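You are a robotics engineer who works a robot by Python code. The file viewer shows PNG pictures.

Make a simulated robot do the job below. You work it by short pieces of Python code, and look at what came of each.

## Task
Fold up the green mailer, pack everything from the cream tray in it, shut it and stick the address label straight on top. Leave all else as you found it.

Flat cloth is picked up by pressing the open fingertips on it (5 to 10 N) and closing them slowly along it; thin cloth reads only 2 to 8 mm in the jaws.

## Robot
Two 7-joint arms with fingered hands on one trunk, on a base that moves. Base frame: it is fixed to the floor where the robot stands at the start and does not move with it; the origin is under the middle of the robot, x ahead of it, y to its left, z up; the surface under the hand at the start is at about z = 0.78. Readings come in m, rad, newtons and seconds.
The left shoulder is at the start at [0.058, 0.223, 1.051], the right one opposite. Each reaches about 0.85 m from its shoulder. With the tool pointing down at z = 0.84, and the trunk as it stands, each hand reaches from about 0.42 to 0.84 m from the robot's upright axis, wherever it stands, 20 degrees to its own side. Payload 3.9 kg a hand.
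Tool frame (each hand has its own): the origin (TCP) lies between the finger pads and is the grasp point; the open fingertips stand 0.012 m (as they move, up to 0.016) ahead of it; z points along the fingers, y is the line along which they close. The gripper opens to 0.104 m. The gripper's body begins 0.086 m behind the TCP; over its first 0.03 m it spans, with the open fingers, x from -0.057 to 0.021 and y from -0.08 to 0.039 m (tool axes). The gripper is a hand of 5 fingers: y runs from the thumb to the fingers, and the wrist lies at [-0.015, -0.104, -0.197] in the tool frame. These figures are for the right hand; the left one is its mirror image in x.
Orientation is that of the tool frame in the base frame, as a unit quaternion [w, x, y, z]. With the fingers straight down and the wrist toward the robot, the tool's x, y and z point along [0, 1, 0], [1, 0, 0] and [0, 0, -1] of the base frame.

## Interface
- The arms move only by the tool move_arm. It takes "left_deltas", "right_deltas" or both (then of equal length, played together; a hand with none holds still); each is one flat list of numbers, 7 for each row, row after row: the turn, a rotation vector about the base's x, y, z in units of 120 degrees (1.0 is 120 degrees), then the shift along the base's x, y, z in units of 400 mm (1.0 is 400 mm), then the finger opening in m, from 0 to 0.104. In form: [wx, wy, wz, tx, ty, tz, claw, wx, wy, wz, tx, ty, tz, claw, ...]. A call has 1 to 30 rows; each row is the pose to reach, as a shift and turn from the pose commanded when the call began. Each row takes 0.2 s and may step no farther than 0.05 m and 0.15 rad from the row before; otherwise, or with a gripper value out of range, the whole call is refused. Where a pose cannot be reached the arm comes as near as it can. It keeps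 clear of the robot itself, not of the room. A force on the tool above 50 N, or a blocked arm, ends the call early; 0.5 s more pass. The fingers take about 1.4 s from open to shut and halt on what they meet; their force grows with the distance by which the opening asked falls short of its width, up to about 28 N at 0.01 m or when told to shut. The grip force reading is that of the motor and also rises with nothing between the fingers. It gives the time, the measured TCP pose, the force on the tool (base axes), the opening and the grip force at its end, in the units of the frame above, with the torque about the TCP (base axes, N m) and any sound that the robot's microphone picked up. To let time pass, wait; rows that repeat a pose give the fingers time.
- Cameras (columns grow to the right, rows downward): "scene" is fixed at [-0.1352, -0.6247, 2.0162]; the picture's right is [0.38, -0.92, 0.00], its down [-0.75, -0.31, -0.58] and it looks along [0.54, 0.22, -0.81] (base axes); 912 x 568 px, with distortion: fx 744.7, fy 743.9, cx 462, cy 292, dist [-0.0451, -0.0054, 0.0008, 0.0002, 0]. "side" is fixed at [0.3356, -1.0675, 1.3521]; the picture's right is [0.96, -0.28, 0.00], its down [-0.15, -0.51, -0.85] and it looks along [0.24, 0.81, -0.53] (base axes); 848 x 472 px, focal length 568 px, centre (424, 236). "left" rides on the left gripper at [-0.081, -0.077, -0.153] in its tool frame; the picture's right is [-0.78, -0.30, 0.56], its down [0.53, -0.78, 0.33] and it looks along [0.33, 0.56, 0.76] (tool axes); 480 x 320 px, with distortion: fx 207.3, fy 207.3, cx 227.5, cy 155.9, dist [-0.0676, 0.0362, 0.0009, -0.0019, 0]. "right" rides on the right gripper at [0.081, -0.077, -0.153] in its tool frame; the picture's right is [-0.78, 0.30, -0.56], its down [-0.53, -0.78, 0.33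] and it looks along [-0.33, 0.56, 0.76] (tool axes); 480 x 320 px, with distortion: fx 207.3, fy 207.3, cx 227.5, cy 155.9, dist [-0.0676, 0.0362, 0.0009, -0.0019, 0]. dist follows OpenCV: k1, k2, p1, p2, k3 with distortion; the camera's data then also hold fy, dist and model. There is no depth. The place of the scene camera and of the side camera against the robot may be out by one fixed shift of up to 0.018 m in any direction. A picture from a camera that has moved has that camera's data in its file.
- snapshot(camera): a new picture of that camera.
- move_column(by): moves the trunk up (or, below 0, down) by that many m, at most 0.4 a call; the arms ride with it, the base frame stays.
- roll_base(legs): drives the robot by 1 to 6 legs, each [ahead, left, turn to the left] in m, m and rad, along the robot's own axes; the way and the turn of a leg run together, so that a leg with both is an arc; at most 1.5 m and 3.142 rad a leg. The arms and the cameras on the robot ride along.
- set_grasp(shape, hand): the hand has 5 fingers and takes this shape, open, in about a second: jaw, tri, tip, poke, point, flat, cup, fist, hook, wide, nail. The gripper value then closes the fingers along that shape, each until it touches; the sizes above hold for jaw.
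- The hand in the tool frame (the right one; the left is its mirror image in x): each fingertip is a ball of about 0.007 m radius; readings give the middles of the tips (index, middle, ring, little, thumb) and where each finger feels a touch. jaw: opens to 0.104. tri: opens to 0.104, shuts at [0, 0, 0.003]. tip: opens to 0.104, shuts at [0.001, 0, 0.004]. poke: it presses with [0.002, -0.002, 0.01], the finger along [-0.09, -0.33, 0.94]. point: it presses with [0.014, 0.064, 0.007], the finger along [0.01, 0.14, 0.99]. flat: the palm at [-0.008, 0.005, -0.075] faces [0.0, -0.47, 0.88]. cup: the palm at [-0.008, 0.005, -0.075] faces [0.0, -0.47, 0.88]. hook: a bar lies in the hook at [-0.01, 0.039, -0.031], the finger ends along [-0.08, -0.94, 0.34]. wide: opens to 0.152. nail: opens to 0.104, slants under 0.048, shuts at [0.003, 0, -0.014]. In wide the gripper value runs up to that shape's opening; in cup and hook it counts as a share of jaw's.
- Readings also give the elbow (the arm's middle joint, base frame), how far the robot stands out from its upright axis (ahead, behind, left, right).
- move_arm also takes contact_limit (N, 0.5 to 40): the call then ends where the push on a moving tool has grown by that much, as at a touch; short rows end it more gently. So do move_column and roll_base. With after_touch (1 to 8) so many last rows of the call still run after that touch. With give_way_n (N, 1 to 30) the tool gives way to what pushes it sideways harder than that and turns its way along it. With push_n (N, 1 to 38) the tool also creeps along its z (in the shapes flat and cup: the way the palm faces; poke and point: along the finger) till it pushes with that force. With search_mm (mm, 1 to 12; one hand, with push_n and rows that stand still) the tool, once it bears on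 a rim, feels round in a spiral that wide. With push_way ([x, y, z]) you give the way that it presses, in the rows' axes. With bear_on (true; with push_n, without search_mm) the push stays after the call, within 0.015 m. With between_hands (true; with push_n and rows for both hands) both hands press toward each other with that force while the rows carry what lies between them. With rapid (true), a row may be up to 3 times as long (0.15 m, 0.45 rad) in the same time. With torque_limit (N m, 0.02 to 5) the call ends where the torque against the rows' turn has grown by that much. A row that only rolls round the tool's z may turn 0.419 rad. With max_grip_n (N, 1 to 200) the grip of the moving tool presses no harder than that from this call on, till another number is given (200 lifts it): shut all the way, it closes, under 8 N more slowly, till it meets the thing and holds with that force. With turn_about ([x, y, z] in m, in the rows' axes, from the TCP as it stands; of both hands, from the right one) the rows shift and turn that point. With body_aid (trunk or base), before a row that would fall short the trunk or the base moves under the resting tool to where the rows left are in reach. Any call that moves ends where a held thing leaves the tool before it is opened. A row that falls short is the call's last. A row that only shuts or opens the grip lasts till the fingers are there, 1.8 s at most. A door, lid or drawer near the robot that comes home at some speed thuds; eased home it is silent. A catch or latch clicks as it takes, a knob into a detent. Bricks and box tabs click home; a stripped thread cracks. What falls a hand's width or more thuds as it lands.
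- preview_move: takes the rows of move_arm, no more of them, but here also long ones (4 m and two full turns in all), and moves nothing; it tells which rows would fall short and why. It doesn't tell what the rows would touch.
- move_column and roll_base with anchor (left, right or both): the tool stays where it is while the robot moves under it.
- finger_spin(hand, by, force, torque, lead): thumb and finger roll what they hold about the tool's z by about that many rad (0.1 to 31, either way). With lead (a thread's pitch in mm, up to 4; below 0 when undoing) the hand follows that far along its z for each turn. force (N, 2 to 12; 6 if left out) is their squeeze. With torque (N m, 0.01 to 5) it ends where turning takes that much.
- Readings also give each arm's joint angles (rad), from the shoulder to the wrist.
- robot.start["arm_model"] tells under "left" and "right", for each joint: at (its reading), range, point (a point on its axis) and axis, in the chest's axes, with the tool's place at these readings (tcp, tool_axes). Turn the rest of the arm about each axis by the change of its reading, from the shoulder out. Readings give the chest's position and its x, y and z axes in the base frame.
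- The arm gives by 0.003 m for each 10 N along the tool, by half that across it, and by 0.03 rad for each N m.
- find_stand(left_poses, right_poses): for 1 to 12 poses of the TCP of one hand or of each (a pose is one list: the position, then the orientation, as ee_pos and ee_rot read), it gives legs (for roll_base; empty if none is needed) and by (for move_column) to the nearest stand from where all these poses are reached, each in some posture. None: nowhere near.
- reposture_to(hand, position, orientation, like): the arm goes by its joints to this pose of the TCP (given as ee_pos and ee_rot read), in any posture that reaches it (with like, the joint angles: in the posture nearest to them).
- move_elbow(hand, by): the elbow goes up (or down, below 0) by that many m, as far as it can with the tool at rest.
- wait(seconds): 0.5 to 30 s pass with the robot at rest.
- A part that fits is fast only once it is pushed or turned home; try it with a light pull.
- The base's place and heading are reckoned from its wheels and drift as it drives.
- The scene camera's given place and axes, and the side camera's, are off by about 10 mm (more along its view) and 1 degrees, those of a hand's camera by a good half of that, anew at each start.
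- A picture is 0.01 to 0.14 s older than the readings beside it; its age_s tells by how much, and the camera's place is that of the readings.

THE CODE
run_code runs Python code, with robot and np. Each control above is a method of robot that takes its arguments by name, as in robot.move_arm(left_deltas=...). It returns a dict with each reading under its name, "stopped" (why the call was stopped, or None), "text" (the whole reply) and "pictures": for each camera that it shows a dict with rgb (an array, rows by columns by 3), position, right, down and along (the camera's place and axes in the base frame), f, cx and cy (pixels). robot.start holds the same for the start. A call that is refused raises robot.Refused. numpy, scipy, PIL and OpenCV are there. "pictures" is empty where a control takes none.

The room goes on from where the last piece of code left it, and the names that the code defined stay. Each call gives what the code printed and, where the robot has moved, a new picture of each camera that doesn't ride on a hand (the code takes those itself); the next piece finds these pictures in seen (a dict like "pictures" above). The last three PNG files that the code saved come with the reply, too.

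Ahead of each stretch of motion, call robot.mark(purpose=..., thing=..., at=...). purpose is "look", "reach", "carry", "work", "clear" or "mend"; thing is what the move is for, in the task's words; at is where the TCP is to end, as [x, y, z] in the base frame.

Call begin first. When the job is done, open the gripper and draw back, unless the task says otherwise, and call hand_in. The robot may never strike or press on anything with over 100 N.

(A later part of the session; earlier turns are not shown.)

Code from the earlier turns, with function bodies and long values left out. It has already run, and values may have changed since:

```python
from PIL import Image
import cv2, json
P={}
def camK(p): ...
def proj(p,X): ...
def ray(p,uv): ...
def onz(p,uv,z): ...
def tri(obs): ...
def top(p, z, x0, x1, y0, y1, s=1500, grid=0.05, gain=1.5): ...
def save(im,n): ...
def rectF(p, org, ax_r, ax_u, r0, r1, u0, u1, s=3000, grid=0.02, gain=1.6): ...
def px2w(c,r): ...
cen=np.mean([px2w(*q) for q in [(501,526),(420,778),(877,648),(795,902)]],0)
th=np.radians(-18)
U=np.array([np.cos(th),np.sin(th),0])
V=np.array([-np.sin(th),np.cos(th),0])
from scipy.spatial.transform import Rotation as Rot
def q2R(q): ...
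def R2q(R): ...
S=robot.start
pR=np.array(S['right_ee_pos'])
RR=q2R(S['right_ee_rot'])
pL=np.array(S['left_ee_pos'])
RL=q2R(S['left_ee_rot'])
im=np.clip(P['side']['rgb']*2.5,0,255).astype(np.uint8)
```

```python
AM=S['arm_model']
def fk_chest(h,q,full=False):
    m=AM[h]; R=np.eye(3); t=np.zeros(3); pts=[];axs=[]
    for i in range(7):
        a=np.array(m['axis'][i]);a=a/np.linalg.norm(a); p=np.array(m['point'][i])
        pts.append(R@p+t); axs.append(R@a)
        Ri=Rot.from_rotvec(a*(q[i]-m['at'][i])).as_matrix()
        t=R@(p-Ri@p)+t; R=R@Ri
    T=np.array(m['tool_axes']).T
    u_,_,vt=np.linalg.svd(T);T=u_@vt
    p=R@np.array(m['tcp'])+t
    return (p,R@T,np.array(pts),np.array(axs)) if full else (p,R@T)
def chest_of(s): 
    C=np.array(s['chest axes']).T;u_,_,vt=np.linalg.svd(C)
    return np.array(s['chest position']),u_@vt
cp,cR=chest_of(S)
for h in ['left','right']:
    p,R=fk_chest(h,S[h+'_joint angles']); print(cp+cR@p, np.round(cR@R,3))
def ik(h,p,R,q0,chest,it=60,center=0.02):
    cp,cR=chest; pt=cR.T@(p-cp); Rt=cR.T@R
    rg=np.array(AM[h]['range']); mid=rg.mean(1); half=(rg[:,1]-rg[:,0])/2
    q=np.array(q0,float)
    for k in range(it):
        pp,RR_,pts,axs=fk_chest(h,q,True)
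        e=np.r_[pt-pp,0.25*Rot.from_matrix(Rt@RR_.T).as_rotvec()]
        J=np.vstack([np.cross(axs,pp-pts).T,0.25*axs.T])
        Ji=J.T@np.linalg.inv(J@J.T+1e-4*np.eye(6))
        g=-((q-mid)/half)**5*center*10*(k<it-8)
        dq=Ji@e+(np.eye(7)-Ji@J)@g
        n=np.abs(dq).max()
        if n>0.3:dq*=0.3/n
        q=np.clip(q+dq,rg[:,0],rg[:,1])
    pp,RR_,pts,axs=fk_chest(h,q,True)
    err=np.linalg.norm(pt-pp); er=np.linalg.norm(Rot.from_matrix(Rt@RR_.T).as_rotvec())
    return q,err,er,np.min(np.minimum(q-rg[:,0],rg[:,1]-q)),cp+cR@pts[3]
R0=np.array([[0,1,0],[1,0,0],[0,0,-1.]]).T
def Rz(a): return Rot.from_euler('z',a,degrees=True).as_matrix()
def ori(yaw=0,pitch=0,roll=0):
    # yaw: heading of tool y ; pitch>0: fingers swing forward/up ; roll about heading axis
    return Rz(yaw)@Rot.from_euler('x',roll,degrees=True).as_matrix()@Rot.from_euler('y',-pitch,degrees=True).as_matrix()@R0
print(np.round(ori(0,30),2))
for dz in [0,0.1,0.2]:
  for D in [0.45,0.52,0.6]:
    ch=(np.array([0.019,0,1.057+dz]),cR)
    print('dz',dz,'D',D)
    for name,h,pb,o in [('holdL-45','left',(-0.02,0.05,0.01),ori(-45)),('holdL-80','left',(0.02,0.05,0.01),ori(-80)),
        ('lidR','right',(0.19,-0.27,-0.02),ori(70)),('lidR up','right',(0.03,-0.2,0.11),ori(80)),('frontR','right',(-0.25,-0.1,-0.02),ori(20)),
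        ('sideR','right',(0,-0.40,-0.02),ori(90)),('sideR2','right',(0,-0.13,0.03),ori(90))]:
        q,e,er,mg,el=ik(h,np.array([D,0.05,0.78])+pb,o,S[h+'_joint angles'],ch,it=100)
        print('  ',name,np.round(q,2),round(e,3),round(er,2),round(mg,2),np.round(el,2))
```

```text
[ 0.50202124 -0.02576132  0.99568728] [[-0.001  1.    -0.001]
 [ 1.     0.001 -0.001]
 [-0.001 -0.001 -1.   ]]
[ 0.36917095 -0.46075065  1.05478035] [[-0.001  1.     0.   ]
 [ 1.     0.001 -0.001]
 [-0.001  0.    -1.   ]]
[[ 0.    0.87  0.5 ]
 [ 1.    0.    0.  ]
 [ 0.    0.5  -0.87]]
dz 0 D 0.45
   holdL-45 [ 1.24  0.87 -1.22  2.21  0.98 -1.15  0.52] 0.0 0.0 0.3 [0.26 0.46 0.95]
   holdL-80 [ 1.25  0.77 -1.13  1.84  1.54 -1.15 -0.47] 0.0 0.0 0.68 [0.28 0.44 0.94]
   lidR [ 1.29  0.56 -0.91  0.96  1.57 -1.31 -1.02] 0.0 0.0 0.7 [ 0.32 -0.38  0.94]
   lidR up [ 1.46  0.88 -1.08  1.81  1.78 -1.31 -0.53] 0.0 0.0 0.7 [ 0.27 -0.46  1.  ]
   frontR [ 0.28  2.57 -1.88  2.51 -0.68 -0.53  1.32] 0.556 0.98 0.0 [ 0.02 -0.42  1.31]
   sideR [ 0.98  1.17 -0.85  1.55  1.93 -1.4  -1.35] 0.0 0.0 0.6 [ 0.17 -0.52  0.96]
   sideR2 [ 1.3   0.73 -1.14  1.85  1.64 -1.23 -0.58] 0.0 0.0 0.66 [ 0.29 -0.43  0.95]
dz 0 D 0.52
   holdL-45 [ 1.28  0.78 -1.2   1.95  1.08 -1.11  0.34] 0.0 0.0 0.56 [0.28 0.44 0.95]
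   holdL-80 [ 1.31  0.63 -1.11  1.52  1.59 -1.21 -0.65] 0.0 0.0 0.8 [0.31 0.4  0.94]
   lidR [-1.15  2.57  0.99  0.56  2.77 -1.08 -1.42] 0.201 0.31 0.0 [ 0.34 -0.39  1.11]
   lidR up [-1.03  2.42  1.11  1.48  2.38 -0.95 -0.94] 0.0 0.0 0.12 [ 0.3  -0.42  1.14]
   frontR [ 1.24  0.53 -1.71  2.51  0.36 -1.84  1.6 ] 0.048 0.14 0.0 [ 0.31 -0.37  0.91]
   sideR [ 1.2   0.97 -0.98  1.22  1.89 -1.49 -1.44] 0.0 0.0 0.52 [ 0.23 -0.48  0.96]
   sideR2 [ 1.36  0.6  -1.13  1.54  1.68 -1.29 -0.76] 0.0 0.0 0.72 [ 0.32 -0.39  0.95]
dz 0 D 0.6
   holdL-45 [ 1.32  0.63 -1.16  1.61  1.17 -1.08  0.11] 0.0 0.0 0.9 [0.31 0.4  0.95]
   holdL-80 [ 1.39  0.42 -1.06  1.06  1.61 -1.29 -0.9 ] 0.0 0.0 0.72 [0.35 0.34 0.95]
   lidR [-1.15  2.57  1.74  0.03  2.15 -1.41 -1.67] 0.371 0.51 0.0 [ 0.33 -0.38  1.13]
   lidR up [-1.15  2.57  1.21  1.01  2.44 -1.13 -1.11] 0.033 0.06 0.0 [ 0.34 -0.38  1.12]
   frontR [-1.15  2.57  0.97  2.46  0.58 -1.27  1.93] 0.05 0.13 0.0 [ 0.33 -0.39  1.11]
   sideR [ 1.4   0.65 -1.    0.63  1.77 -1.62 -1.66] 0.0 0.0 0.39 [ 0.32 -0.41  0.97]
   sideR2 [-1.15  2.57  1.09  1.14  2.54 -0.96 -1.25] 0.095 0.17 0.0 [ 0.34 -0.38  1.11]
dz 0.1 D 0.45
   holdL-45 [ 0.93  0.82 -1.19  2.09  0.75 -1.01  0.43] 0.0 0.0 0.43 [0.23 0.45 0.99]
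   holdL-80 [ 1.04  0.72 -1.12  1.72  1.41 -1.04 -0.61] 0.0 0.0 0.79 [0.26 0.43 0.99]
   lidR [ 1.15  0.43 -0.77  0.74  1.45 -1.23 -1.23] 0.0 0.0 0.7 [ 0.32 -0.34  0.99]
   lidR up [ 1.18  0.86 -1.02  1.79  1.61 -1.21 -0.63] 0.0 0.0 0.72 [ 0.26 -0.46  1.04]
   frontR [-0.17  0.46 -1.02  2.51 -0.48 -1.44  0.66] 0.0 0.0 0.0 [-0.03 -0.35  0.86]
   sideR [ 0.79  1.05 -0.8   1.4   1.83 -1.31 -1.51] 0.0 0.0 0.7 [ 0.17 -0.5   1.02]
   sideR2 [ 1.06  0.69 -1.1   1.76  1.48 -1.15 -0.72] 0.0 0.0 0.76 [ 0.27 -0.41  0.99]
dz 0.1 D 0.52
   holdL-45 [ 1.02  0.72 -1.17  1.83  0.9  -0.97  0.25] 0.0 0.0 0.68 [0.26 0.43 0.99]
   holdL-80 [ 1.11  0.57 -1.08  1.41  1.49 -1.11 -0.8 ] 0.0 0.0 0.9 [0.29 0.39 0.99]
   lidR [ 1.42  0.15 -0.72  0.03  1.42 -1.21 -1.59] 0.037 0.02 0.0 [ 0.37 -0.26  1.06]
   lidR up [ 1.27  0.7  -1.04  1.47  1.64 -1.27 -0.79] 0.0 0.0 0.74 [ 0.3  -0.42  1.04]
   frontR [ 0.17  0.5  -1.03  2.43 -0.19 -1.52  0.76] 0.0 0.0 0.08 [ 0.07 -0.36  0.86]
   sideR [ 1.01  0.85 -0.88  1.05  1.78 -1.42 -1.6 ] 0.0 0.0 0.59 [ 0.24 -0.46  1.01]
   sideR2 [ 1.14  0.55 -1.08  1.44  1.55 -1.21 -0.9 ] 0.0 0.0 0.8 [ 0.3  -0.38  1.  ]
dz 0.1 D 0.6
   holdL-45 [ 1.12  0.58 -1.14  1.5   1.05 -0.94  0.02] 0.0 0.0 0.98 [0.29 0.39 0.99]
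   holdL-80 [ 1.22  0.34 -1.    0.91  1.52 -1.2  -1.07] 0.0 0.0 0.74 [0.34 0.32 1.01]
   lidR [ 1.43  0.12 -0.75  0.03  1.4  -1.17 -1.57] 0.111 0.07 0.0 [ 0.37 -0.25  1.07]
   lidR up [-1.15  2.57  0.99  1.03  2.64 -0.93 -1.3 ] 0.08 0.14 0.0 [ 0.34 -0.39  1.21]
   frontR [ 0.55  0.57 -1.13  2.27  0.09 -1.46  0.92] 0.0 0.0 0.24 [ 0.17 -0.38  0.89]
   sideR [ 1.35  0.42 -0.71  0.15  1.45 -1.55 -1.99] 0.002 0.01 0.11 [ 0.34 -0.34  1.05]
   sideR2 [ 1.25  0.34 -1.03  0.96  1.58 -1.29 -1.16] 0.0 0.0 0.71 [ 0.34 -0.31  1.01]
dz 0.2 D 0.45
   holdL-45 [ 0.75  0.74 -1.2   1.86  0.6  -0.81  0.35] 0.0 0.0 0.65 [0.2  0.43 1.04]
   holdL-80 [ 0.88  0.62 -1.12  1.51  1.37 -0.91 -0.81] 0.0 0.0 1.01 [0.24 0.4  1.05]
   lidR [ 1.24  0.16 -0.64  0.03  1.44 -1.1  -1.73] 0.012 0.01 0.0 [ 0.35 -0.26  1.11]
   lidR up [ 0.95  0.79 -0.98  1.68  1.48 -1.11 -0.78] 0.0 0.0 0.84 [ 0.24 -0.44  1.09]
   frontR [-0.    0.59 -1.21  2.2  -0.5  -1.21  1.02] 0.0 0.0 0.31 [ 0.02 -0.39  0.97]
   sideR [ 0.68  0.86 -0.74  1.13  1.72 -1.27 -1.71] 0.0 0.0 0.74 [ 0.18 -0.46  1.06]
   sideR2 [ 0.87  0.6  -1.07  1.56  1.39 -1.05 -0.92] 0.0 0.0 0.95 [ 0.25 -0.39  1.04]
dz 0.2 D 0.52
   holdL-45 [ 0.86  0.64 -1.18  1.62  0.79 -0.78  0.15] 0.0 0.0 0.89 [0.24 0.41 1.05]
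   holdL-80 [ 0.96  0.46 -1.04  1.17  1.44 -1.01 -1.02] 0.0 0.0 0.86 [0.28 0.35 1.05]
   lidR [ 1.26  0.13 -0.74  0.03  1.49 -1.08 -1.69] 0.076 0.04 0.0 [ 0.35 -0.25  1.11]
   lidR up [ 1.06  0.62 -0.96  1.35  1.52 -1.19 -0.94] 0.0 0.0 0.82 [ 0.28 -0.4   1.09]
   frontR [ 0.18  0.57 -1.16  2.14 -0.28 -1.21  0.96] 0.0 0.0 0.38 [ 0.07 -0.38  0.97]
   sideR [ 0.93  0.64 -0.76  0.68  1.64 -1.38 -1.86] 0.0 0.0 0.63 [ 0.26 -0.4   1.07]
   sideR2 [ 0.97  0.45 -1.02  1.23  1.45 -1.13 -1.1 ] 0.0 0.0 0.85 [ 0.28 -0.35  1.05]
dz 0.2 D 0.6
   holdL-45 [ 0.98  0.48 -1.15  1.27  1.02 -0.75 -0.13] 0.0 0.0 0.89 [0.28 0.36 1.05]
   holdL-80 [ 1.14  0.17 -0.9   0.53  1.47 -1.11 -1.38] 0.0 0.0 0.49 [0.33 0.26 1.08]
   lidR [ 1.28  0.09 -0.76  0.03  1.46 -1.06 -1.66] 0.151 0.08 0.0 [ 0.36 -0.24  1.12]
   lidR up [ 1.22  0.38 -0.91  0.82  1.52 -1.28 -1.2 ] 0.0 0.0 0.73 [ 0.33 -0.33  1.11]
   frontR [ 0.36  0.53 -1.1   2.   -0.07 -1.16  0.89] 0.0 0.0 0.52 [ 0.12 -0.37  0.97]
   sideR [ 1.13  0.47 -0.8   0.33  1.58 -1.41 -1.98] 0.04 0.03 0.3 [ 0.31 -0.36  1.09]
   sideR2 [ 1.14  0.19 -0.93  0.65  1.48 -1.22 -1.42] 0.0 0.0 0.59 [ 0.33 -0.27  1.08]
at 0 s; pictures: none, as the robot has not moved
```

```python
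from scipy.spatial.transform import Slerp
def RA(ax,a): return Rot.from_rotvec(np.radians(a)*np.array(ax,float)/np.linalg.norm(ax)).as_matrix()
# ---------- box model (u,v,w), mid-surface at w=0.001
def hinge(T,p,ax,a):
    R=RA(ax,a);M=np.eye(4);M[:3,:3]=R;M[:3,3]=np.array(p)-R@np.array(p);return T@M
def panels(A):
    g=lambda k:A.get(k,0); I=np.eye(4); out={}; z=0.001
    def add(n,T,poly): 
        P_=np.array([[u,v,z,1] for u,v in poly])@T.T; out[n]=P_[:,:3]
    add('floor',I,[(-.0875,-.133),(.0875,-.133),(.0875,.133),(-.0875,.133)])
    Tf=hinge(I,(-.0875,0,z),(0,1,0),g('f')); Tb=hinge(I,(.0875,0,z),(0,-1,0),g('b'))
    add('f',Tf,[(-.0875,-.1305),(-.0875,.1305),(-.170,.1305),(-.170,-.1305)])
    add('b',Tb,[(.0875,-.1305),(.0875,.1305),(.171,.1305),(.171,-.1305)])
    Tl=hinge(Tb,(.171,0,z),(0,-1,0),g('lid')); add('lid',Tl,[(.171,-.1235),(.171,.1235),(.341,.1235),(.341,-.1235)])
    Tt=hinge(Tl,(.341,0,z),(0,-1,0),g('tuck')); add('tuck',Tt,[(.341,-.119),(.341,.119),(.398,.119),(.412,.112),(.418,.099),(.418,-.099),(.412,-.112),(.398,-.119)])
    for s,n in [(1,'L'),(-1,'R')]:
        ear=[(.0905,.1305),(.0905,.2105),(.093,.2135),(.152,.2135),(.164,.187),(.168,.1305)]
        add('ef'+n,hinge(Tf,(0,s*.1305,z),(s,0,0),g('ef'+n)),[(-u,s*v) for u,v in ear])
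        add('eb'+n,hinge(Tb,(0,s*.1305,z),(s,0,0),g('eb'+n)),[(u,s*v) for u,v in ear])
        add('d'+n,hinge(Tl,(0,s*.1235,z),(s,0,0),g('d'+n)),[(u,s*v) for u,v in [(.174,.1235),(.177,.138),(.187,.155),(.205,.173),(.245,.198),(.308,.198),(.334,.1235)]])
        To=hinge(I,(0,s*.133,z),(s,0,0),g('o'+n)); add('o'+n,To,[(-.0875,s*.133),(.0875,s*.133),(.0875,s*.217),(-.0875,s*.217)])
        Ts=hinge(To,(0,s*.217,z),(s,0,0),g('i'+n)/2); add('s'+n,Ts,[(-.083,s*.217),(.083,s*.217),(.083,s*.2235),(-.083,s*.2235)])
        Ti=hinge(Ts,(0,s*.2235,z),(s,0,0),g('i'+n)/2); add('i'+n,Ti,[(-.083,s*.2235),(.083,s*.2235),(.081,s*.305),(-.081,s*.305)])
    return out
def dpoly(X,poly):
    n=np.cross(poly[1]-poly[0],poly[2]-poly[0]);n/=np.linalg.norm(n)
    d=(X-poly[0])@n; c=poly.mean(0); inside=np.ones(len(X),bool); best=np.full(len(X),9.)
    for a,b in zip(poly,np.roll(poly,-1,0)):
        e=b-a; m=np.cross(n,e); m*=np.sign((c-a)@m); inside&=((X-a)@m>=0)
        t=np.clip((X-a)@e/(e@e),0,1); best=np.minimum(best,np.linalg.norm(X-a-t[:,None]*e,axis=1))
    return np.where(inside,np.abs(d),best)-0.001
# ---------- hand model (jaw)
def tips(h,g):
    f=g/0.104
    a=np.array([[0.006,0.007,0.004],[-0.011,0.007,0.004],[-0.027,0.008,0],[-0.042,0.01,-0.012],[0,-0.008,0.003]])
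    b=np.array([[0.006,0.059,0.003],[-0.011,0.059,0.004],[-0.028,0.06,0],[-0.043,0.057,-0.019],[0,-0.06,0.002]])
    t=a+(b-a)*f
    if h=='left': t[:,0]*=-1
    return t
def spheres(h,g):
    f=g/0.104; t=tips('right',g); C=[];r=[];nm=[]
    def cap(a,b,r0,r1,n,name):
        for s in np.linspace(0,1,n): C.append(np.array(a)*(1-s)+np.array(b)*s); r.append(r0*(1-s)+r1*s); nm.append(name)
    for i,(name,mx,my,mz) in enumerate([('ix',.011,.027,-.073),('mi',-.010,.030,-.075),('ri',-.029,.027,-.075),('li',-.047,.020,-.078)]):
        m=np.array([mx,my,mz]); pip=np.array([(mx+t[i,0])/2,(.033+.022*f)-(.005 if i==3 else 0),-.030-.006*f-(.01 if i==3 else 0)])
        cap(t[i],t[i],.007,.007,1,name+'T'); cap(t[i]*.85+pip*.15,pip,.007,.009,6,name); cap(pip,m,.009,.011,6,name)
        cap(m,(-.015+(mx+.018)*.7,-.045,-.118),.013,.018,7,'palm')
    mid=np.array([.002,-.028-.022*f,-.027])
    cap(t[4],t[4],.007,.007,1,'thT'); cap(t[4]*.85+mid*.15,mid,.0075,.010,5,'th'); cap(mid,(.006,-.025,-.085),.010,.015,7,'th')
    cap((-.015,-.062,-.14),(-.015,-.104,-.197),.037,.043,4,'wrist')
    cap((.02,-.083,-.16),(.07,-.083,-.163),.008,.008,5,'cam'); cap((.086,-.084,-.163),(.086,-.084,-.163),.021,.021,1,'cam')
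    C=np.array(C)
    if h=='left': C[:,0]*=-1
    return C,np.array(r),np.array(nm)
def clear(h,p,R,g,A,thr=0.012,skip=()):
    C,r,nm=spheres(h,g); X=p+C@R.T; res=[]
    for n,poly in panels(A).items():
        if n in skip: continue
        d=dpoly(X,poly)-r
        for k in set(nm[d<thr]):
            res.append((round(float(d[nm==k].min())*1000),n,str(k)))
    return sorted(res)
def hh(pl,Rl,gl,pr,Rr,gr):
    C,r,nm=spheres('left',gl);X=pl+C@Rl.T;C2,r2,nm2=spheres('right',gr);Y=pr+C2@Rr.T
    D=np.linalg.norm(X[:,None]-Y[None],axis=2)-r[:,None]-r2[None];i,j=np.unravel_index(D.argmin(),D.shape)
    return round(D.min()*1000),str(nm[i]),str(nm2[j])
def at_tip(h,i,X,R,g): return np.array(X)-R@tips(h,g)[i]
def oriY(yang,tilt=0,yaw=0,h='right'):
    # tool z inward (+v for the right hand), tool y = +u turned down by yang; tilt: z dips
    s=1 if h=='right' else -1
    return Rz(yaw)@RA((0,1,0),yang)@RA((1,0,0),s*(90-tilt))@R0
# back wall path: index tip behind lid at radius r from back crease
def back_path(a):
    r=0.135; ar=np.radians(a); d=np.array([np.cos(ar),0,np.sin(ar)]); n=np.array([np.sin(ar),0,-np.cos(ar)])
    v=-0.150+0.035*np.clip((a-8)/30,0,1)
    R=oriY(55-0.6*max(a,0),tilt=0,yaw=0)
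    X=np.array([.0875,v,.001])+r*d+0.011*n
    return at_tip('right',0,X,R,0.104),R
def front_path(a):
    r=0.064; ar=np.radians(a); d=np.array([-np.cos(ar),0,np.sin(ar)]); n=np.array([-np.sin(ar),0,-np.cos(ar)])
    R=ori(25,50-0.42*max(a,0))
    X=np.array([-.0875,-0.06,.001])+r*d+0.009*n
    return at_tip('right',4,X,R,0.06),R
for a in [0,15,30,60,90,120,135]:
    p,R=back_path(a); print('back',a,np.round(p,3),clear('right',p,R,.104,{'b':a},0.006))
for a in [0,15,30,60,90,120,135]:
    p,R=front_path(a); print('front',a,np.round(p,3),clear('right',p,R,.06,{'b':90,'f':a},0.006))
qR=np.array([1.2,0.8,-1.0,1.5,1.2,-1.2,-0.3])
for dz in [0,0.08,0.15]:
  for D in [0.47,0.52]:
    ch=(np.array([0.019,0,1.057+dz]),cR); print('dz',dz,'D',D)
    for nm_,fn,aa in [('back',back_path,[0,60,120]),('front',front_path,[0,60,120])]:
        q=qR.copy()
        for a in aa:
            p,R=fn(a); q,e,er,mg,el=ik('right',np.array([D,0.03,0.78])+p,R,q,ch,it=80,center=0.005)
            print('  ',nm_,a,np.round(q,2),round(e,3),round(er,2),round(mg,2),np.round(el,2))
```

```text
back 0 [ 0.184 -0.153  0.035] [(-3, 'dR', 'ix'), (3, 'dR', 'ixT')]
back 15 [ 0.175 -0.145  0.064] [(-6, 'dR', 'ix'), (-3, 'ebR', 'palm'), (-1, 'ebR', 'li'), (3, 'dR', 'ixT')]
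back 30 [ 0.159 -0.127  0.09 ] [(-9, 'dR', 'ix'), (-9, 'ebR', 'li'), (-9, 'ebR', 'palm'), (-3, 'dR', 'mi'), (3, 'dR', 'ixT'), (3, 'lid', 'ixT'), (4, 'lid', 'ix')]
back 60 [ 0.107 -0.118  0.126] [(-10, 'dR', 'mi'), (-9, 'dR', 'ix'), (-8, 'ebR', 'li'), (-1, 'dR', 'ri'), (2, 'lid', 'ix'), (3, 'ebR', 'palm'), (3, 'lid', 'ixT'), (5, 'lid', 'mi'), (6, 'dR', 'ixT')]
back 90 [ 0.039 -0.118  0.131] [(-9, 'dR', 'ix'), (-9, 'dR', 'mi'), (-6, 'dR', 'ri'), (-4, 'ebR', 'li'), (1, 'dR', 'li'), (1, 'dR', 'liT'), (2, 'ebR', 'liT'), (2, 'lid', 'ix'), (2, 'lid', 'mi'), (3, 'b', 'liT'), (3, 'lid', 'ixT'), (3, 'lid', 'miT'), (3, 'lid', 'ri'), (3, 'lid', 'riT'), (5, 'b', 'li'), (5, 'dR', 'riT'), (6, 'dR', 'ixT')]
back 120 [-0.025 -0.118  0.1  ] [(-9, 'dR', 'mi'), (-9, 'dR', 'ri'), (-8, 'dR', 'ix'), (-5, 'dR', 'liT'), (-4, 'dR', 'li'), (-4, 'lid', 'ri'), (-4, 'lid', 'riT'), (-2, 'lid', 'mi'), (-1, 'dR', 'riT'), (-1, 'lid', 'miT'), (0, 'b', 'liT'), (0, 'ebR', 'li'), (0, 'ebR', 'liT'), (2, 'lid', 'ix'), (3, 'lid', 'ixT'), (4, 'b', 'li'), (4, 'dR', 'miT'), (5, 'dR', 'palm'), (6, 'dR', 'ixT'), (6, 'lid', 'liT')]
back 135 [-0.051 -0.118  0.073] [(-9, 'dR', 'ix'), (-8, 'dR', 'mi'), (-8, 'dR', 'ri'), (-8, 'lid', 'ri'), (-7, 'lid', 'riT'), (-3, 'lid', 'mi'), (-3, 'lid', 'miT'), (-2, 'dR', 'riT'), (-2, 'iR', 'wrist'), (-1, 'dR', 'liT'), (0, 'dR', 'li'), (2, 'iR', 'palm'), (2, 'lid', 'ix'), (3, 'b', 'liT'), (3, 'dR', 'miT'), (3, 'lid', 'ixT'), (4, 'dR', 'palm'), (4, 'ebR', 'li'), (4, 'ebR', 'liT'), (5, 'sR', 'palm'), (6, 'dR', 'ixT')]
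front 0 [-0.131 -0.05   0.023] [(-9, 'f', 'th'), (1, 'f', 'thT')]
front 15 [-0.128 -0.049  0.037] [(-8, 'f', 'th'), (1, 'f', 'thT')]
front 30 [-0.121 -0.048  0.05 ] [(-7, 'f', 'th'), (1, 'f', 'thT')]
front 60 [-0.097 -0.046  0.07 ] [(-1, 'f', 'th'), (1, 'f', 'thT')]
front 90 [-0.063 -0.045  0.075] [(1, 'f', 'thT'), (2, 'f', 'th')]
front 120 [-0.029 -0.044  0.063] [(1, 'f', 'thT'), (3, 'f', 'th')]
front 135 [-0.014 -0.044  0.051] [(1, 'f', 'thT'), (4, 'f', 'th')]
dz 0 D 0.47
   back 0 [ 1.01  0.53 -0.62  1.11  1.69 -1.1   1.31] 0.0 0.0 0.91 [ 0.28 -0.38  0.87]
   back 60 [ 0.72  0.64 -0.46  1.73  1.55 -0.71  1.16] 0.0 0.0 0.78 [ 0.21 -0.41  0.83]
   back 120 [ 0.13  0.41 -0.07  2.02  1.85 -0.69  0.1 ] 0.0 0.0 0.49 [ 0.07 -0.35  0.75]
   front 0 [-0.07  0.55 -0.9   2.49 -0.93 -0.72  0.98] 0.0 0.0 0.02 [ 0.   -0.38  0.77]
   front 60 [ 0.49  0.27 -0.82  2.51 -0.08 -1.65  0.51] 0.031 0.09 0.0 [ 0.17 -0.29  0.75]
   front 120 [ 1.11  0.37 -0.94  2.16  0.66 -1.78  0.83] 0.0 0.0 0.23 [ 0.32 -0.32  0.88]
dz 0 D 0.52
   back 0 [ 1.18  0.37 -0.6   0.72  1.69 -1.17  1.12] 0.0 0.0 0.68 [ 0.33 -0.33  0.9 ]
   back 60 [ 0.83  0.52 -0.44  1.51  1.58 -0.79  1.03] 0.0 0.0 0.93 [ 0.25 -0.38  0.84]
   back 120 [ 0.28  0.35 -0.08  1.86  1.83 -0.75  0.1 ] 0.0 0.0 0.65 [ 0.11 -0.33  0.75]
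   front 0 [ 0.05  0.51 -0.82  2.41 -0.72 -0.7   0.89] 0.0 0.0 0.1 [ 0.04 -0.37  0.76]
   front 60 [ 0.66  0.37 -0.82  2.46  0.08 -1.54  0.64] 0.0 0.0 0.05 [ 0.22 -0.33  0.78]
   front 120 [ 1.21  0.39 -0.99  1.99  0.73 -1.63  0.78] 0.0 0.0 0.38 [ 0.33 -0.33  0.9 ]
dz 0.08 D 0.47
   back 0 [ 0.95  0.43 -0.58  0.9   1.71 -1.07  1.07] 0.0 0.0 0.83 [ 0.28 -0.35  0.93]
   back 60 [ 0.58  0.53 -0.39  1.6   1.62 -0.72  0.87] 0.0 0.0 0.91 [ 0.19 -0.38  0.88]
   back 120 [ 0.07  0.23  0.    1.81  1.92 -0.88 -0.2 ] 0.0 0.0 0.64 [ 0.05 -0.3   0.81]
   front 0 [-0.38  0.31 -0.59  2.24 -1.18 -0.23  1.11] 0.0 0.0 0.27 [-0.09 -0.31  0.85]
   front 60 [ 0.25  0.38 -0.84  2.47 -0.21 -1.28  0.55] 0.0 0.0 0.04 [ 0.1  -0.33  0.82]
   front 120 [ 0.79  0.32 -0.86  2.12  0.39 -1.67  0.63] 0.0 0.0 0.33 [ 0.25 -0.31  0.88]
dz 0.08 D 0.52
   back 0 [ 1.34  0.16 -0.47  0.03  1.69 -1.19  0.61] 0.009 0.03 0.0 [ 0.36 -0.26  1.02]
   back 60 [ 2.97 -0.4  -0.51  0.03  1.63 -2.   -3.  ] 0.742 1.59 0.0 [ 0.14 -0.08  1.42]
   back 120 [ 2.97 -0.4  -0.48  0.03  1.64 -1.59 -3.  ] 0.798 2.13 0.0 [ 0.14 -0.08  1.42]
   front 0 [-0.2   0.32 -0.59  2.18 -0.88 -0.29  0.92] 0.0 0.0 0.34 [-0.04 -0.31  0.83]
   front 60 [ 0.41  0.41 -0.83  2.35 -0.08 -1.24  0.6 ] 0.0 0.0 0.17 [ 0.15 -0.34  0.84]
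   front 120 [ 0.92  0.34 -0.9   1.95  0.49 -1.55  0.63] 0.0 0.0 0.45 [ 0.28 -0.32  0.91]
dz 0.15 D 0.47
   back 0 [ 0.97  0.3  -0.52  0.56  1.73 -1.08  0.78] 0.0 0.0 0.52 [ 0.3  -0.31  0.99]
   back 60 [ 0.5   0.4  -0.31  1.43  1.68 -0.77  0.59] 0.0 0.0 0.8 [ 0.18 -0.34  0.92]
   back 120 [ 0.08  0.14  0.05  1.58  1.96 -1.02 -0.43] 0.0 0.0 0.54 [ 0.05 -0.27  0.88]
   front 0 [-0.5   0.01 -0.32  2.   -0.91  0.21  0.7 ] 0.0 0.0 0.41 [-0.13 -0.22  0.93]
   front 60 [ 0.1   0.42 -0.82  2.31 -0.32 -1.    0.6 ] 0.0 0.0 0.21 [ 0.05 -0.34  0.9 ]
   front 120 [ 0.6   0.3  -0.84  2.02  0.24 -1.49  0.53] 0.0 0.0 0.49 [ 0.2  -0.3   0.92]
dz 0.15 D 0.52
   back 0 [ 1.1   0.22 -0.57  0.33  1.78 -1.08  0.7 ] 0.033 0.0 0.3 [ 0.33 -0.28  1.02]
   back 60 [ 0.67  0.34 -0.33  1.19  1.73 -0.82  0.49] 0.0 0.0 0.74 [ 0.22 -0.32  0.94]
   back 120 [ 0.24  0.13  0.05  1.42  1.95 -1.04 -0.44] 0.0 0.0 0.53 [ 0.1  -0.26  0.88]
   front 0 [-0.32  0.08 -0.38  1.94 -0.8   0.08  0.7 ] 0.0 0.0 0.49 [-0.08 -0.24  0.9 ]
   front 60 [ 0.26  0.42 -0.81  2.2  -0.19 -0.99  0.61] 0.0 0.0 0.32 [ 0.1  -0.34  0.9 ]
   front 120 [ 0.74  0.31 -0.87  1.86  0.35 -1.4   0.53] 0.0 0.0 0.6 [ 0.24 -0.31  0.94]
at 0 s; pictures: none, as the robot has not moved
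```

```python
ST=dict(S)
def upd(r,show=True):
    global ST
    ST.update({k:v for k,v in r.items() if k not in('pictures',)})
    if show:
        print('t',r.get('time'),'stopped:',r.get('stopped'))
        for h in ['left','right']:
            if h+'_ee_pos' in r: print(' ',h,r[h+'_ee_pos'],'F',r[h+'_contact_force'],'M',r[h+'_moment'],'g',r[h+'_grip_width'],r[h+'_grasp_force'],'el',r[h+'_elbow'])
        known=('time','left_','right_','trunk','robot x','stands out','chest')
        for ln in r['text'].split('\n'):
            if not ln.startswith(known) or 'touch' in ln: print('  |',ln)
    return r
def leg_to(x,y,hd):
    x0,y0,h0=ST['robot x, y, heading']; phi=hd-h0
    d=Rz(-np.degrees(h0))[:2,:2]@np.array([x-x0,y-y0])
    M=np.eye(2) if abs(phi)<1e-4 else np.array([[np.sin(phi),-(1-np.cos(phi))],[1-np.cos(phi),np.sin(phi)]])/phi
    a=np.linalg.solve(M,d); return [float(a[0]),float(a[1]),float(phi)]
hd=np.radians(-17.5); tgt=np.array([-0.233,-0.443])
lg=leg_to(*tgt,hd); print(lg)
robot.mark(purpose='reach',thing='green mailer',at=[float(v) for v in np.r_[tgt,0.08]+Rz(-17.1)@pL])
r=upd(robot.roll_base(legs=[lg]))
r=upd(robot.move_column(by=0.08))
print(r['text'])
```

```text
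[-0.16392757286223883, -0.47655761154457926, -0.29843261909900765]
t 3.6 stopped: None
  left [0.2418, -0.6174, 0.9938] F [-0.3, 0.2, 0.5] M [-0.02, 0.0, 0.01] g 0.1037 0.0 el [0.2035, -0.3178, 1.037]
  right [-0.0059, -0.9985, 1.0525] F [-0.1, -0.5, 0.3] M [0.01, 0.0, 0.0] g 0.1037 0.0 el [-0.3987, -0.9443, 1.1694]
t 5.2 stopped: None
  left [0.2432, -0.6165, 1.0742] F [0.0, -0.8, 0.6] M [-0.01, 0.0, -0.02] g 0.1037 0.1 el [0.1723, -0.3252, 1.0964]
  right [-0.005, -0.9989, 1.1321] F [-0.4, 0.5, -0.4] M [0.03, -0.02, -0.03] g 0.1037 0.1 el [-0.3829, -0.976, 1.199]
time: 5.2
left_ee_pos: [0.2432, -0.6165, 1.0742]
left_ee_rot: [0.0, 0.799, 0.601, -0.001]
left_contact_force: [0.0, -0.8, 0.6]
left_moment: [-0.01, 0.0, -0.02]
left_grip_width: 0.1037
left_grasp_force: 0.1
left_shape: jaw
left_fingertips: [[-0.006, 0.0576, 0.0031], [0.0112, 0.0589, 0.0037], [0.0277, 0.0595, 0.0001], [0.0423, 0.057, -0.0185], [0.0002, -0.0587, 0.0011]]
left_joint angles: [1.471, 0.082, -0.932, 1.658, 0.709, -2.005, 1.098]
left_elbow: [0.1723, -0.3252, 1.0964]
right_ee_pos: [-0.005, -0.9989, 1.1321]
right_ee_rot: [-0.001, 0.799, 0.602, 0.0]
right_contact_force: [-0.4, 0.5, -0.4]
right_moment: [0.03, -0.02, -0.03]
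right_grip_width: 0.1037
right_grasp_force: 0.1
right_shape: jaw
right_fingertips: [[0.006, 0.0588, 0.0035], [-0.0108, 0.0586, 0.0046], [-0.0275, 0.0589, 0.0002], [-0.0429, 0.0573, -0.0188], [0.0001, -0.0585, 0.0022]]
right_joint angles: [0.803, 1.784, -0.222, 1.918, 1.728, -1.381, 0.298]
right_elbow: [-0.3829, -0.976, 1.199]
trunk travel left (down, up): [-0.255, 0.136]
robot x, y, heading: [-0.2345, -0.4537, -0.284]
stands out: [0.579, 0.391, 0.297, 0.614]
chest position: [-0.2441, -0.4508, 1.14]
chest axes: [[0.959, -0.275, -0.0679], [0.2758, 0.9612, 0.0023], [0.0646, -0.0209, 0.9977]]
at 5 s; pictures: scene, side
```

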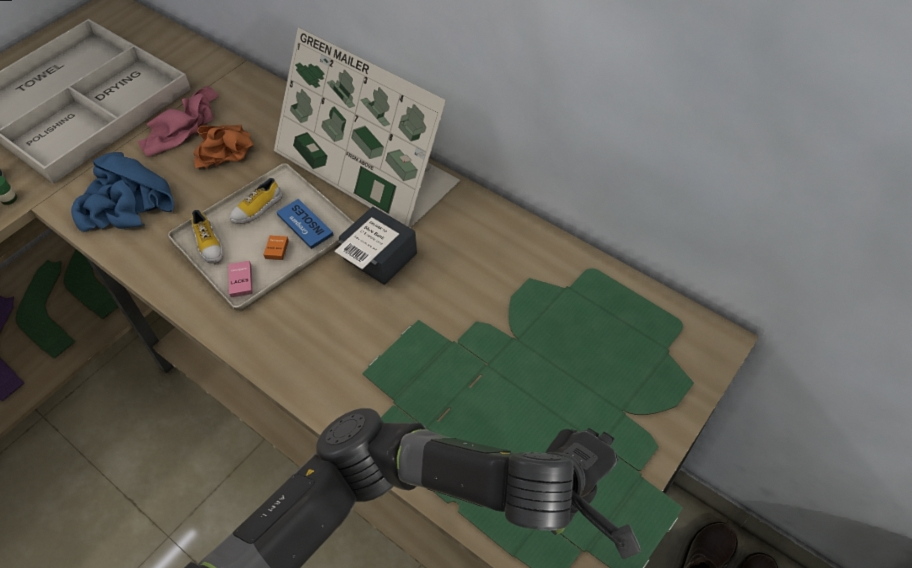

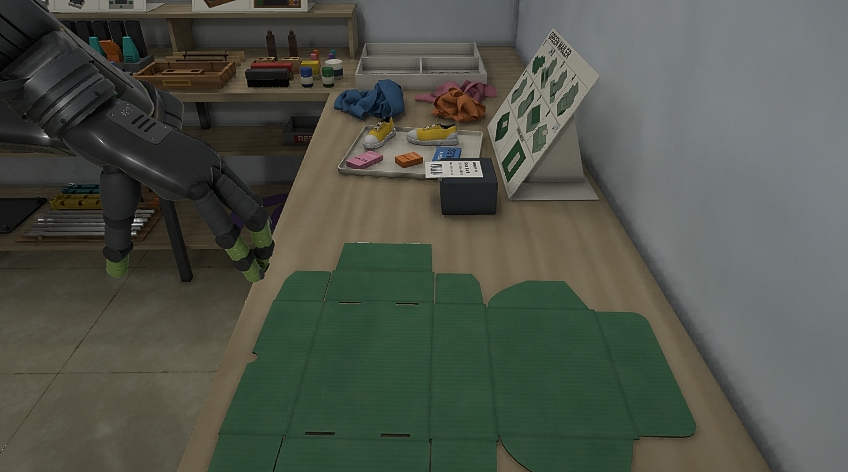

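```python
LOG=[]
def snap(cams=('scene','side','left','right')):
    d={}
    for c in cams:
        r=robot.snapshot(camera=c); d[c]=r['pictures'][c]; upd(r,False)
    d['st']=dict(ST); LOG.append(d); return d
P['st']=dict(S); LOG.append(P)
def big(p,n,s=3,gain=1.5,box=None):
    im=np.clip(p['rgb']*float(gain),0,255).astype(np.uint8)
    if box: im=im[box[1]:box[3],box[0]:box[2]]
    im=cv2.resize(im,None,fx=s,fy=s,interpolation=cv2.INTER_CUBIC)
    if n: save(im,n)
    return im
P1=snap()
big(P1['left'],'a.png'); big(P1['right'],'b.png'); big(P1['scene'],'c.png',6,1.3,(160,150,430,320));
```

```text
at 5 s; pictures: a.png, b.png, c.png
```

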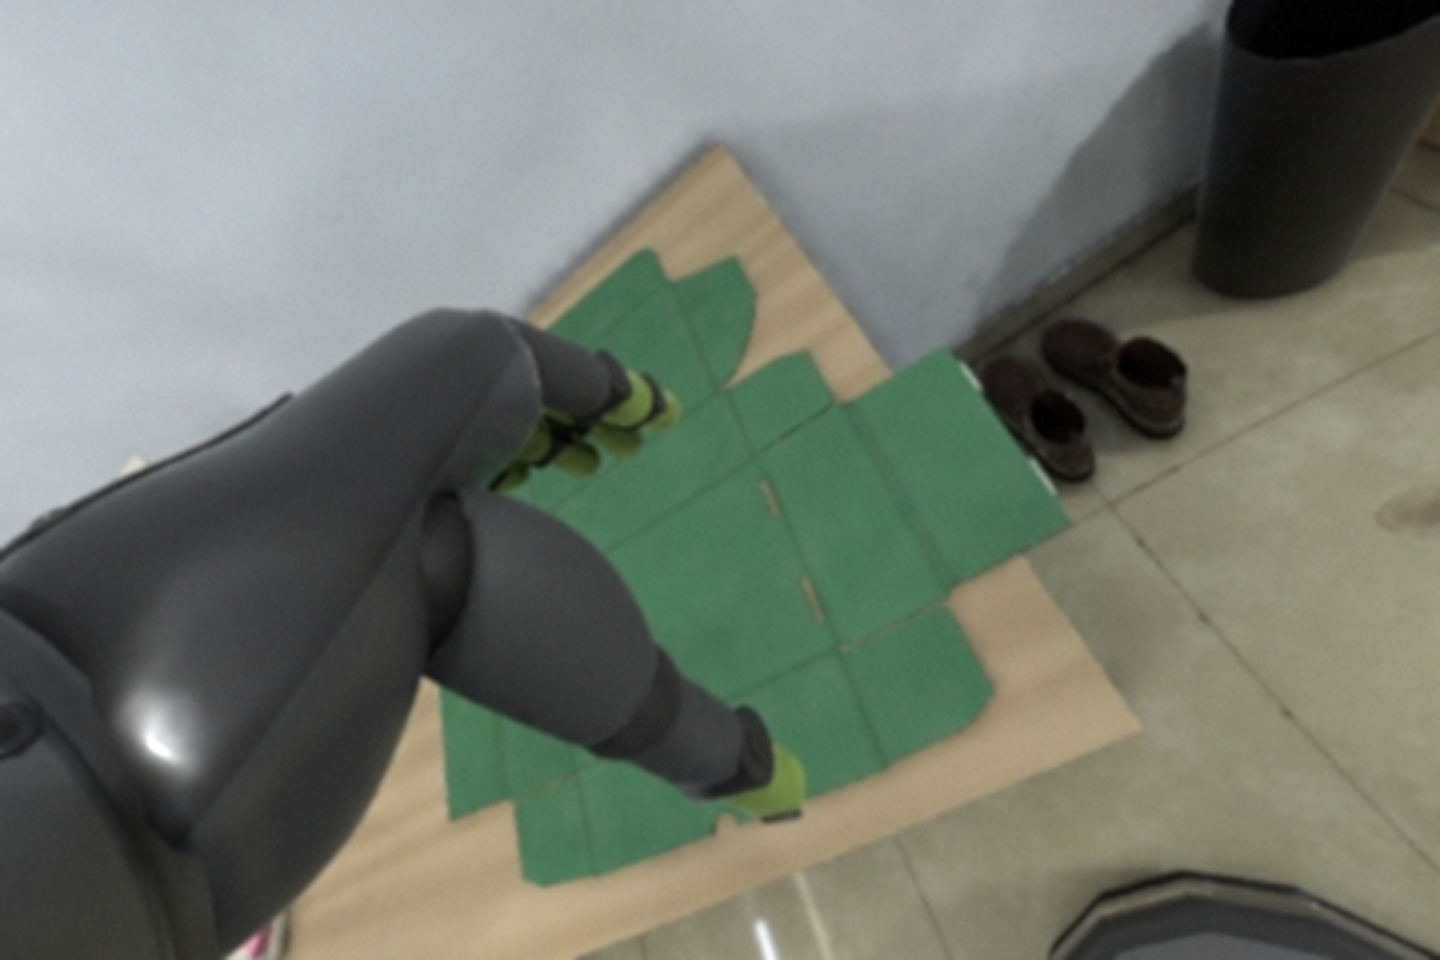

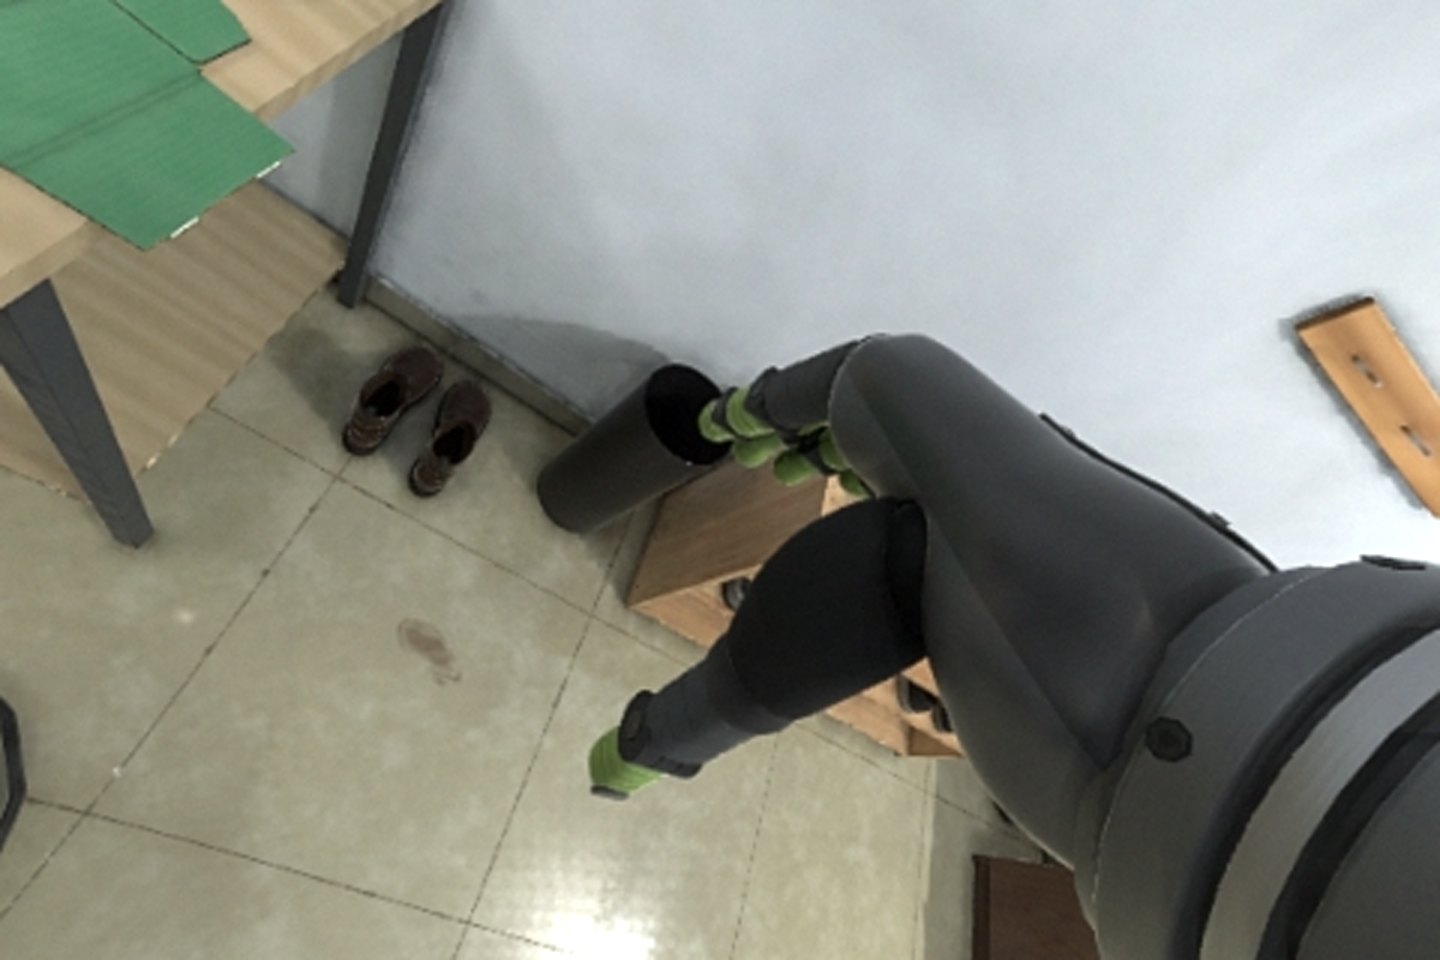

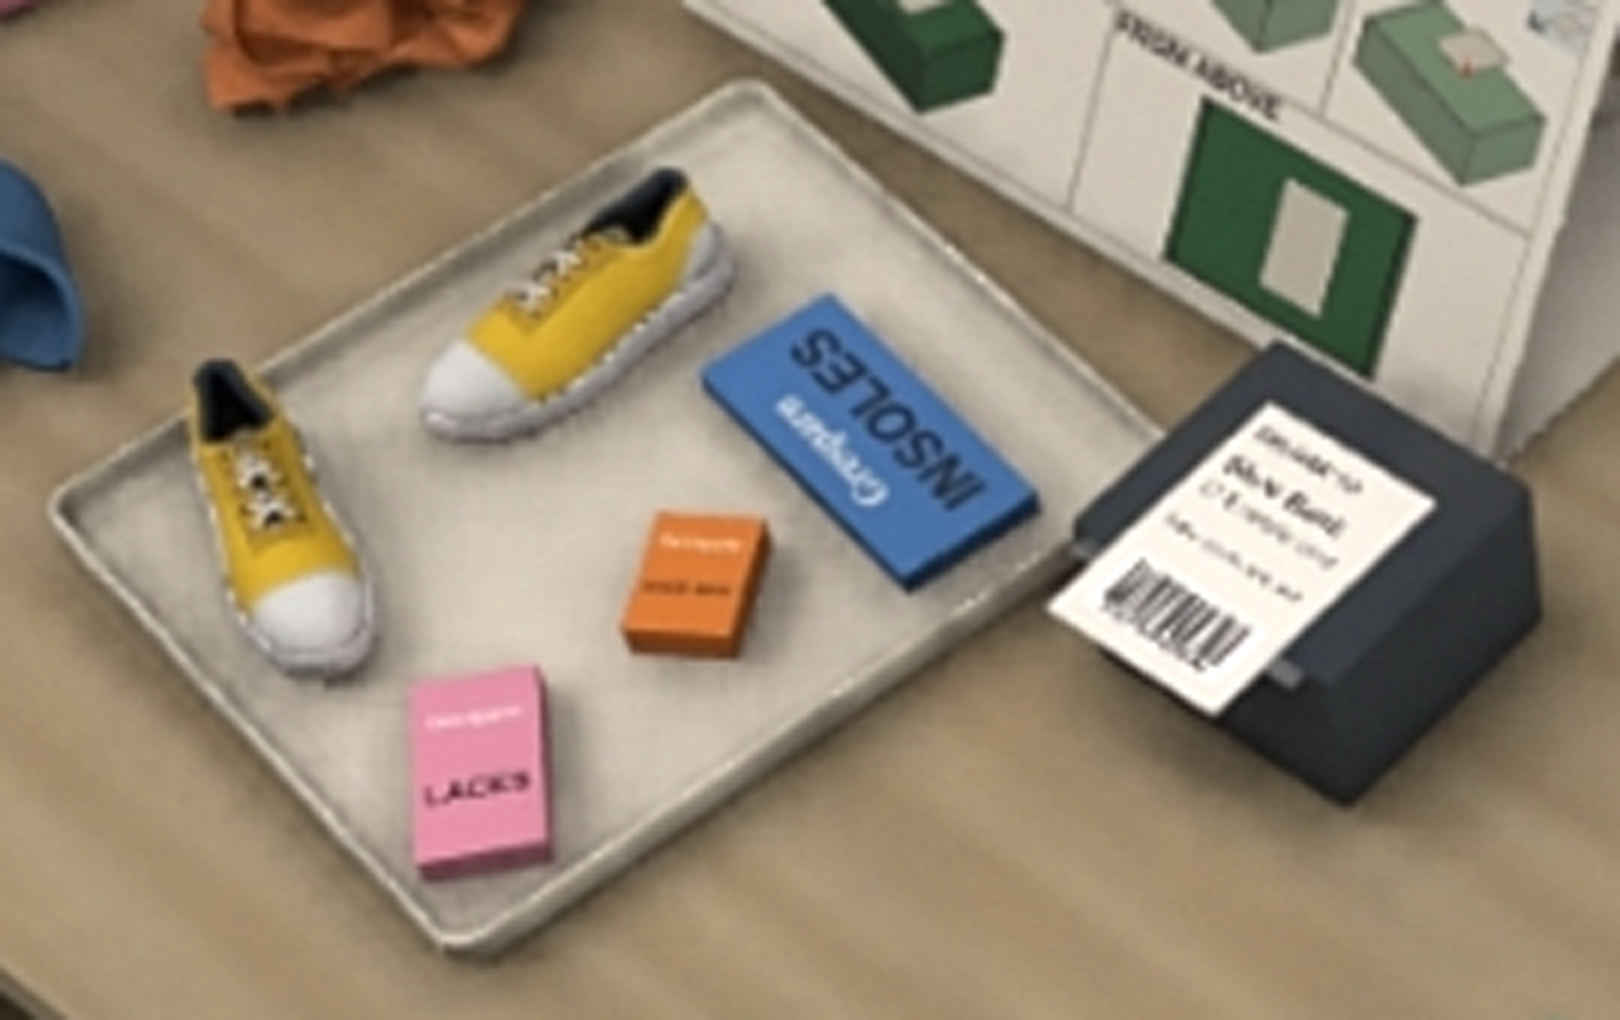

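```python
def pose(h,s=None):
    s=s or ST; return np.array(s[h+'_ee_pos']),q2R(s[h+'_ee_rot'])
def wtips(h,s=None):
    s=s or ST; p,R=pose(h,s); return p+np.array(s[h+'_fingertips'])@R.T
def crop_ov(p,box,s,pts=(),rad=0.007,gain=1.8,lines=()):
    im=big(p,None,s,gain,box).copy()
    f=lambda uv:((uv-np.array(box[:2])+0.5)*s-0.5)
    for X in pts:
        uv=f(proj(p,X)); d=(np.array(X)-p['position'])@p['along']
        cv2.circle(im,tuple(int(v) for v in uv),int(rad/d*p['f']*s),(255,0,0),1,cv2.LINE_AA)
    for L in lines:
        L=np.array(L); Q=np.concatenate([np.linspace(a,b,8) for a,b in zip(L[:-1],L[1:])]); uv=proj(p,Q)
        if (uv>-999).all(): cv2.polylines(im,[(f(uv)*16).astype(np.int32)],False,(255,60,60),1,cv2.LINE_AA,4)
    return im
a=crop_ov(P1['left'],(150,100,300,290),5,wtips('left'))
b=crop_ov(P1['right'],(170,100,320,290),5,wtips('right'))
save(np.hstack([a,b]),'a.png')
a=crop_ov(P1['side'],(90,200,290,300),7,wtips('left'))
b=crop_ov(P['side'],(235,80,435,215),7,np.r_[wtips('right',S),wtips('left',S)])
save(np.vstack([a,b]),'b.png')
save(crop_ov(P['scene'],(260,200,340,300),10,wtips('left',S)),'c.png')
```

```text
at 5 s; pictures: a.png, b.png, c.png
```

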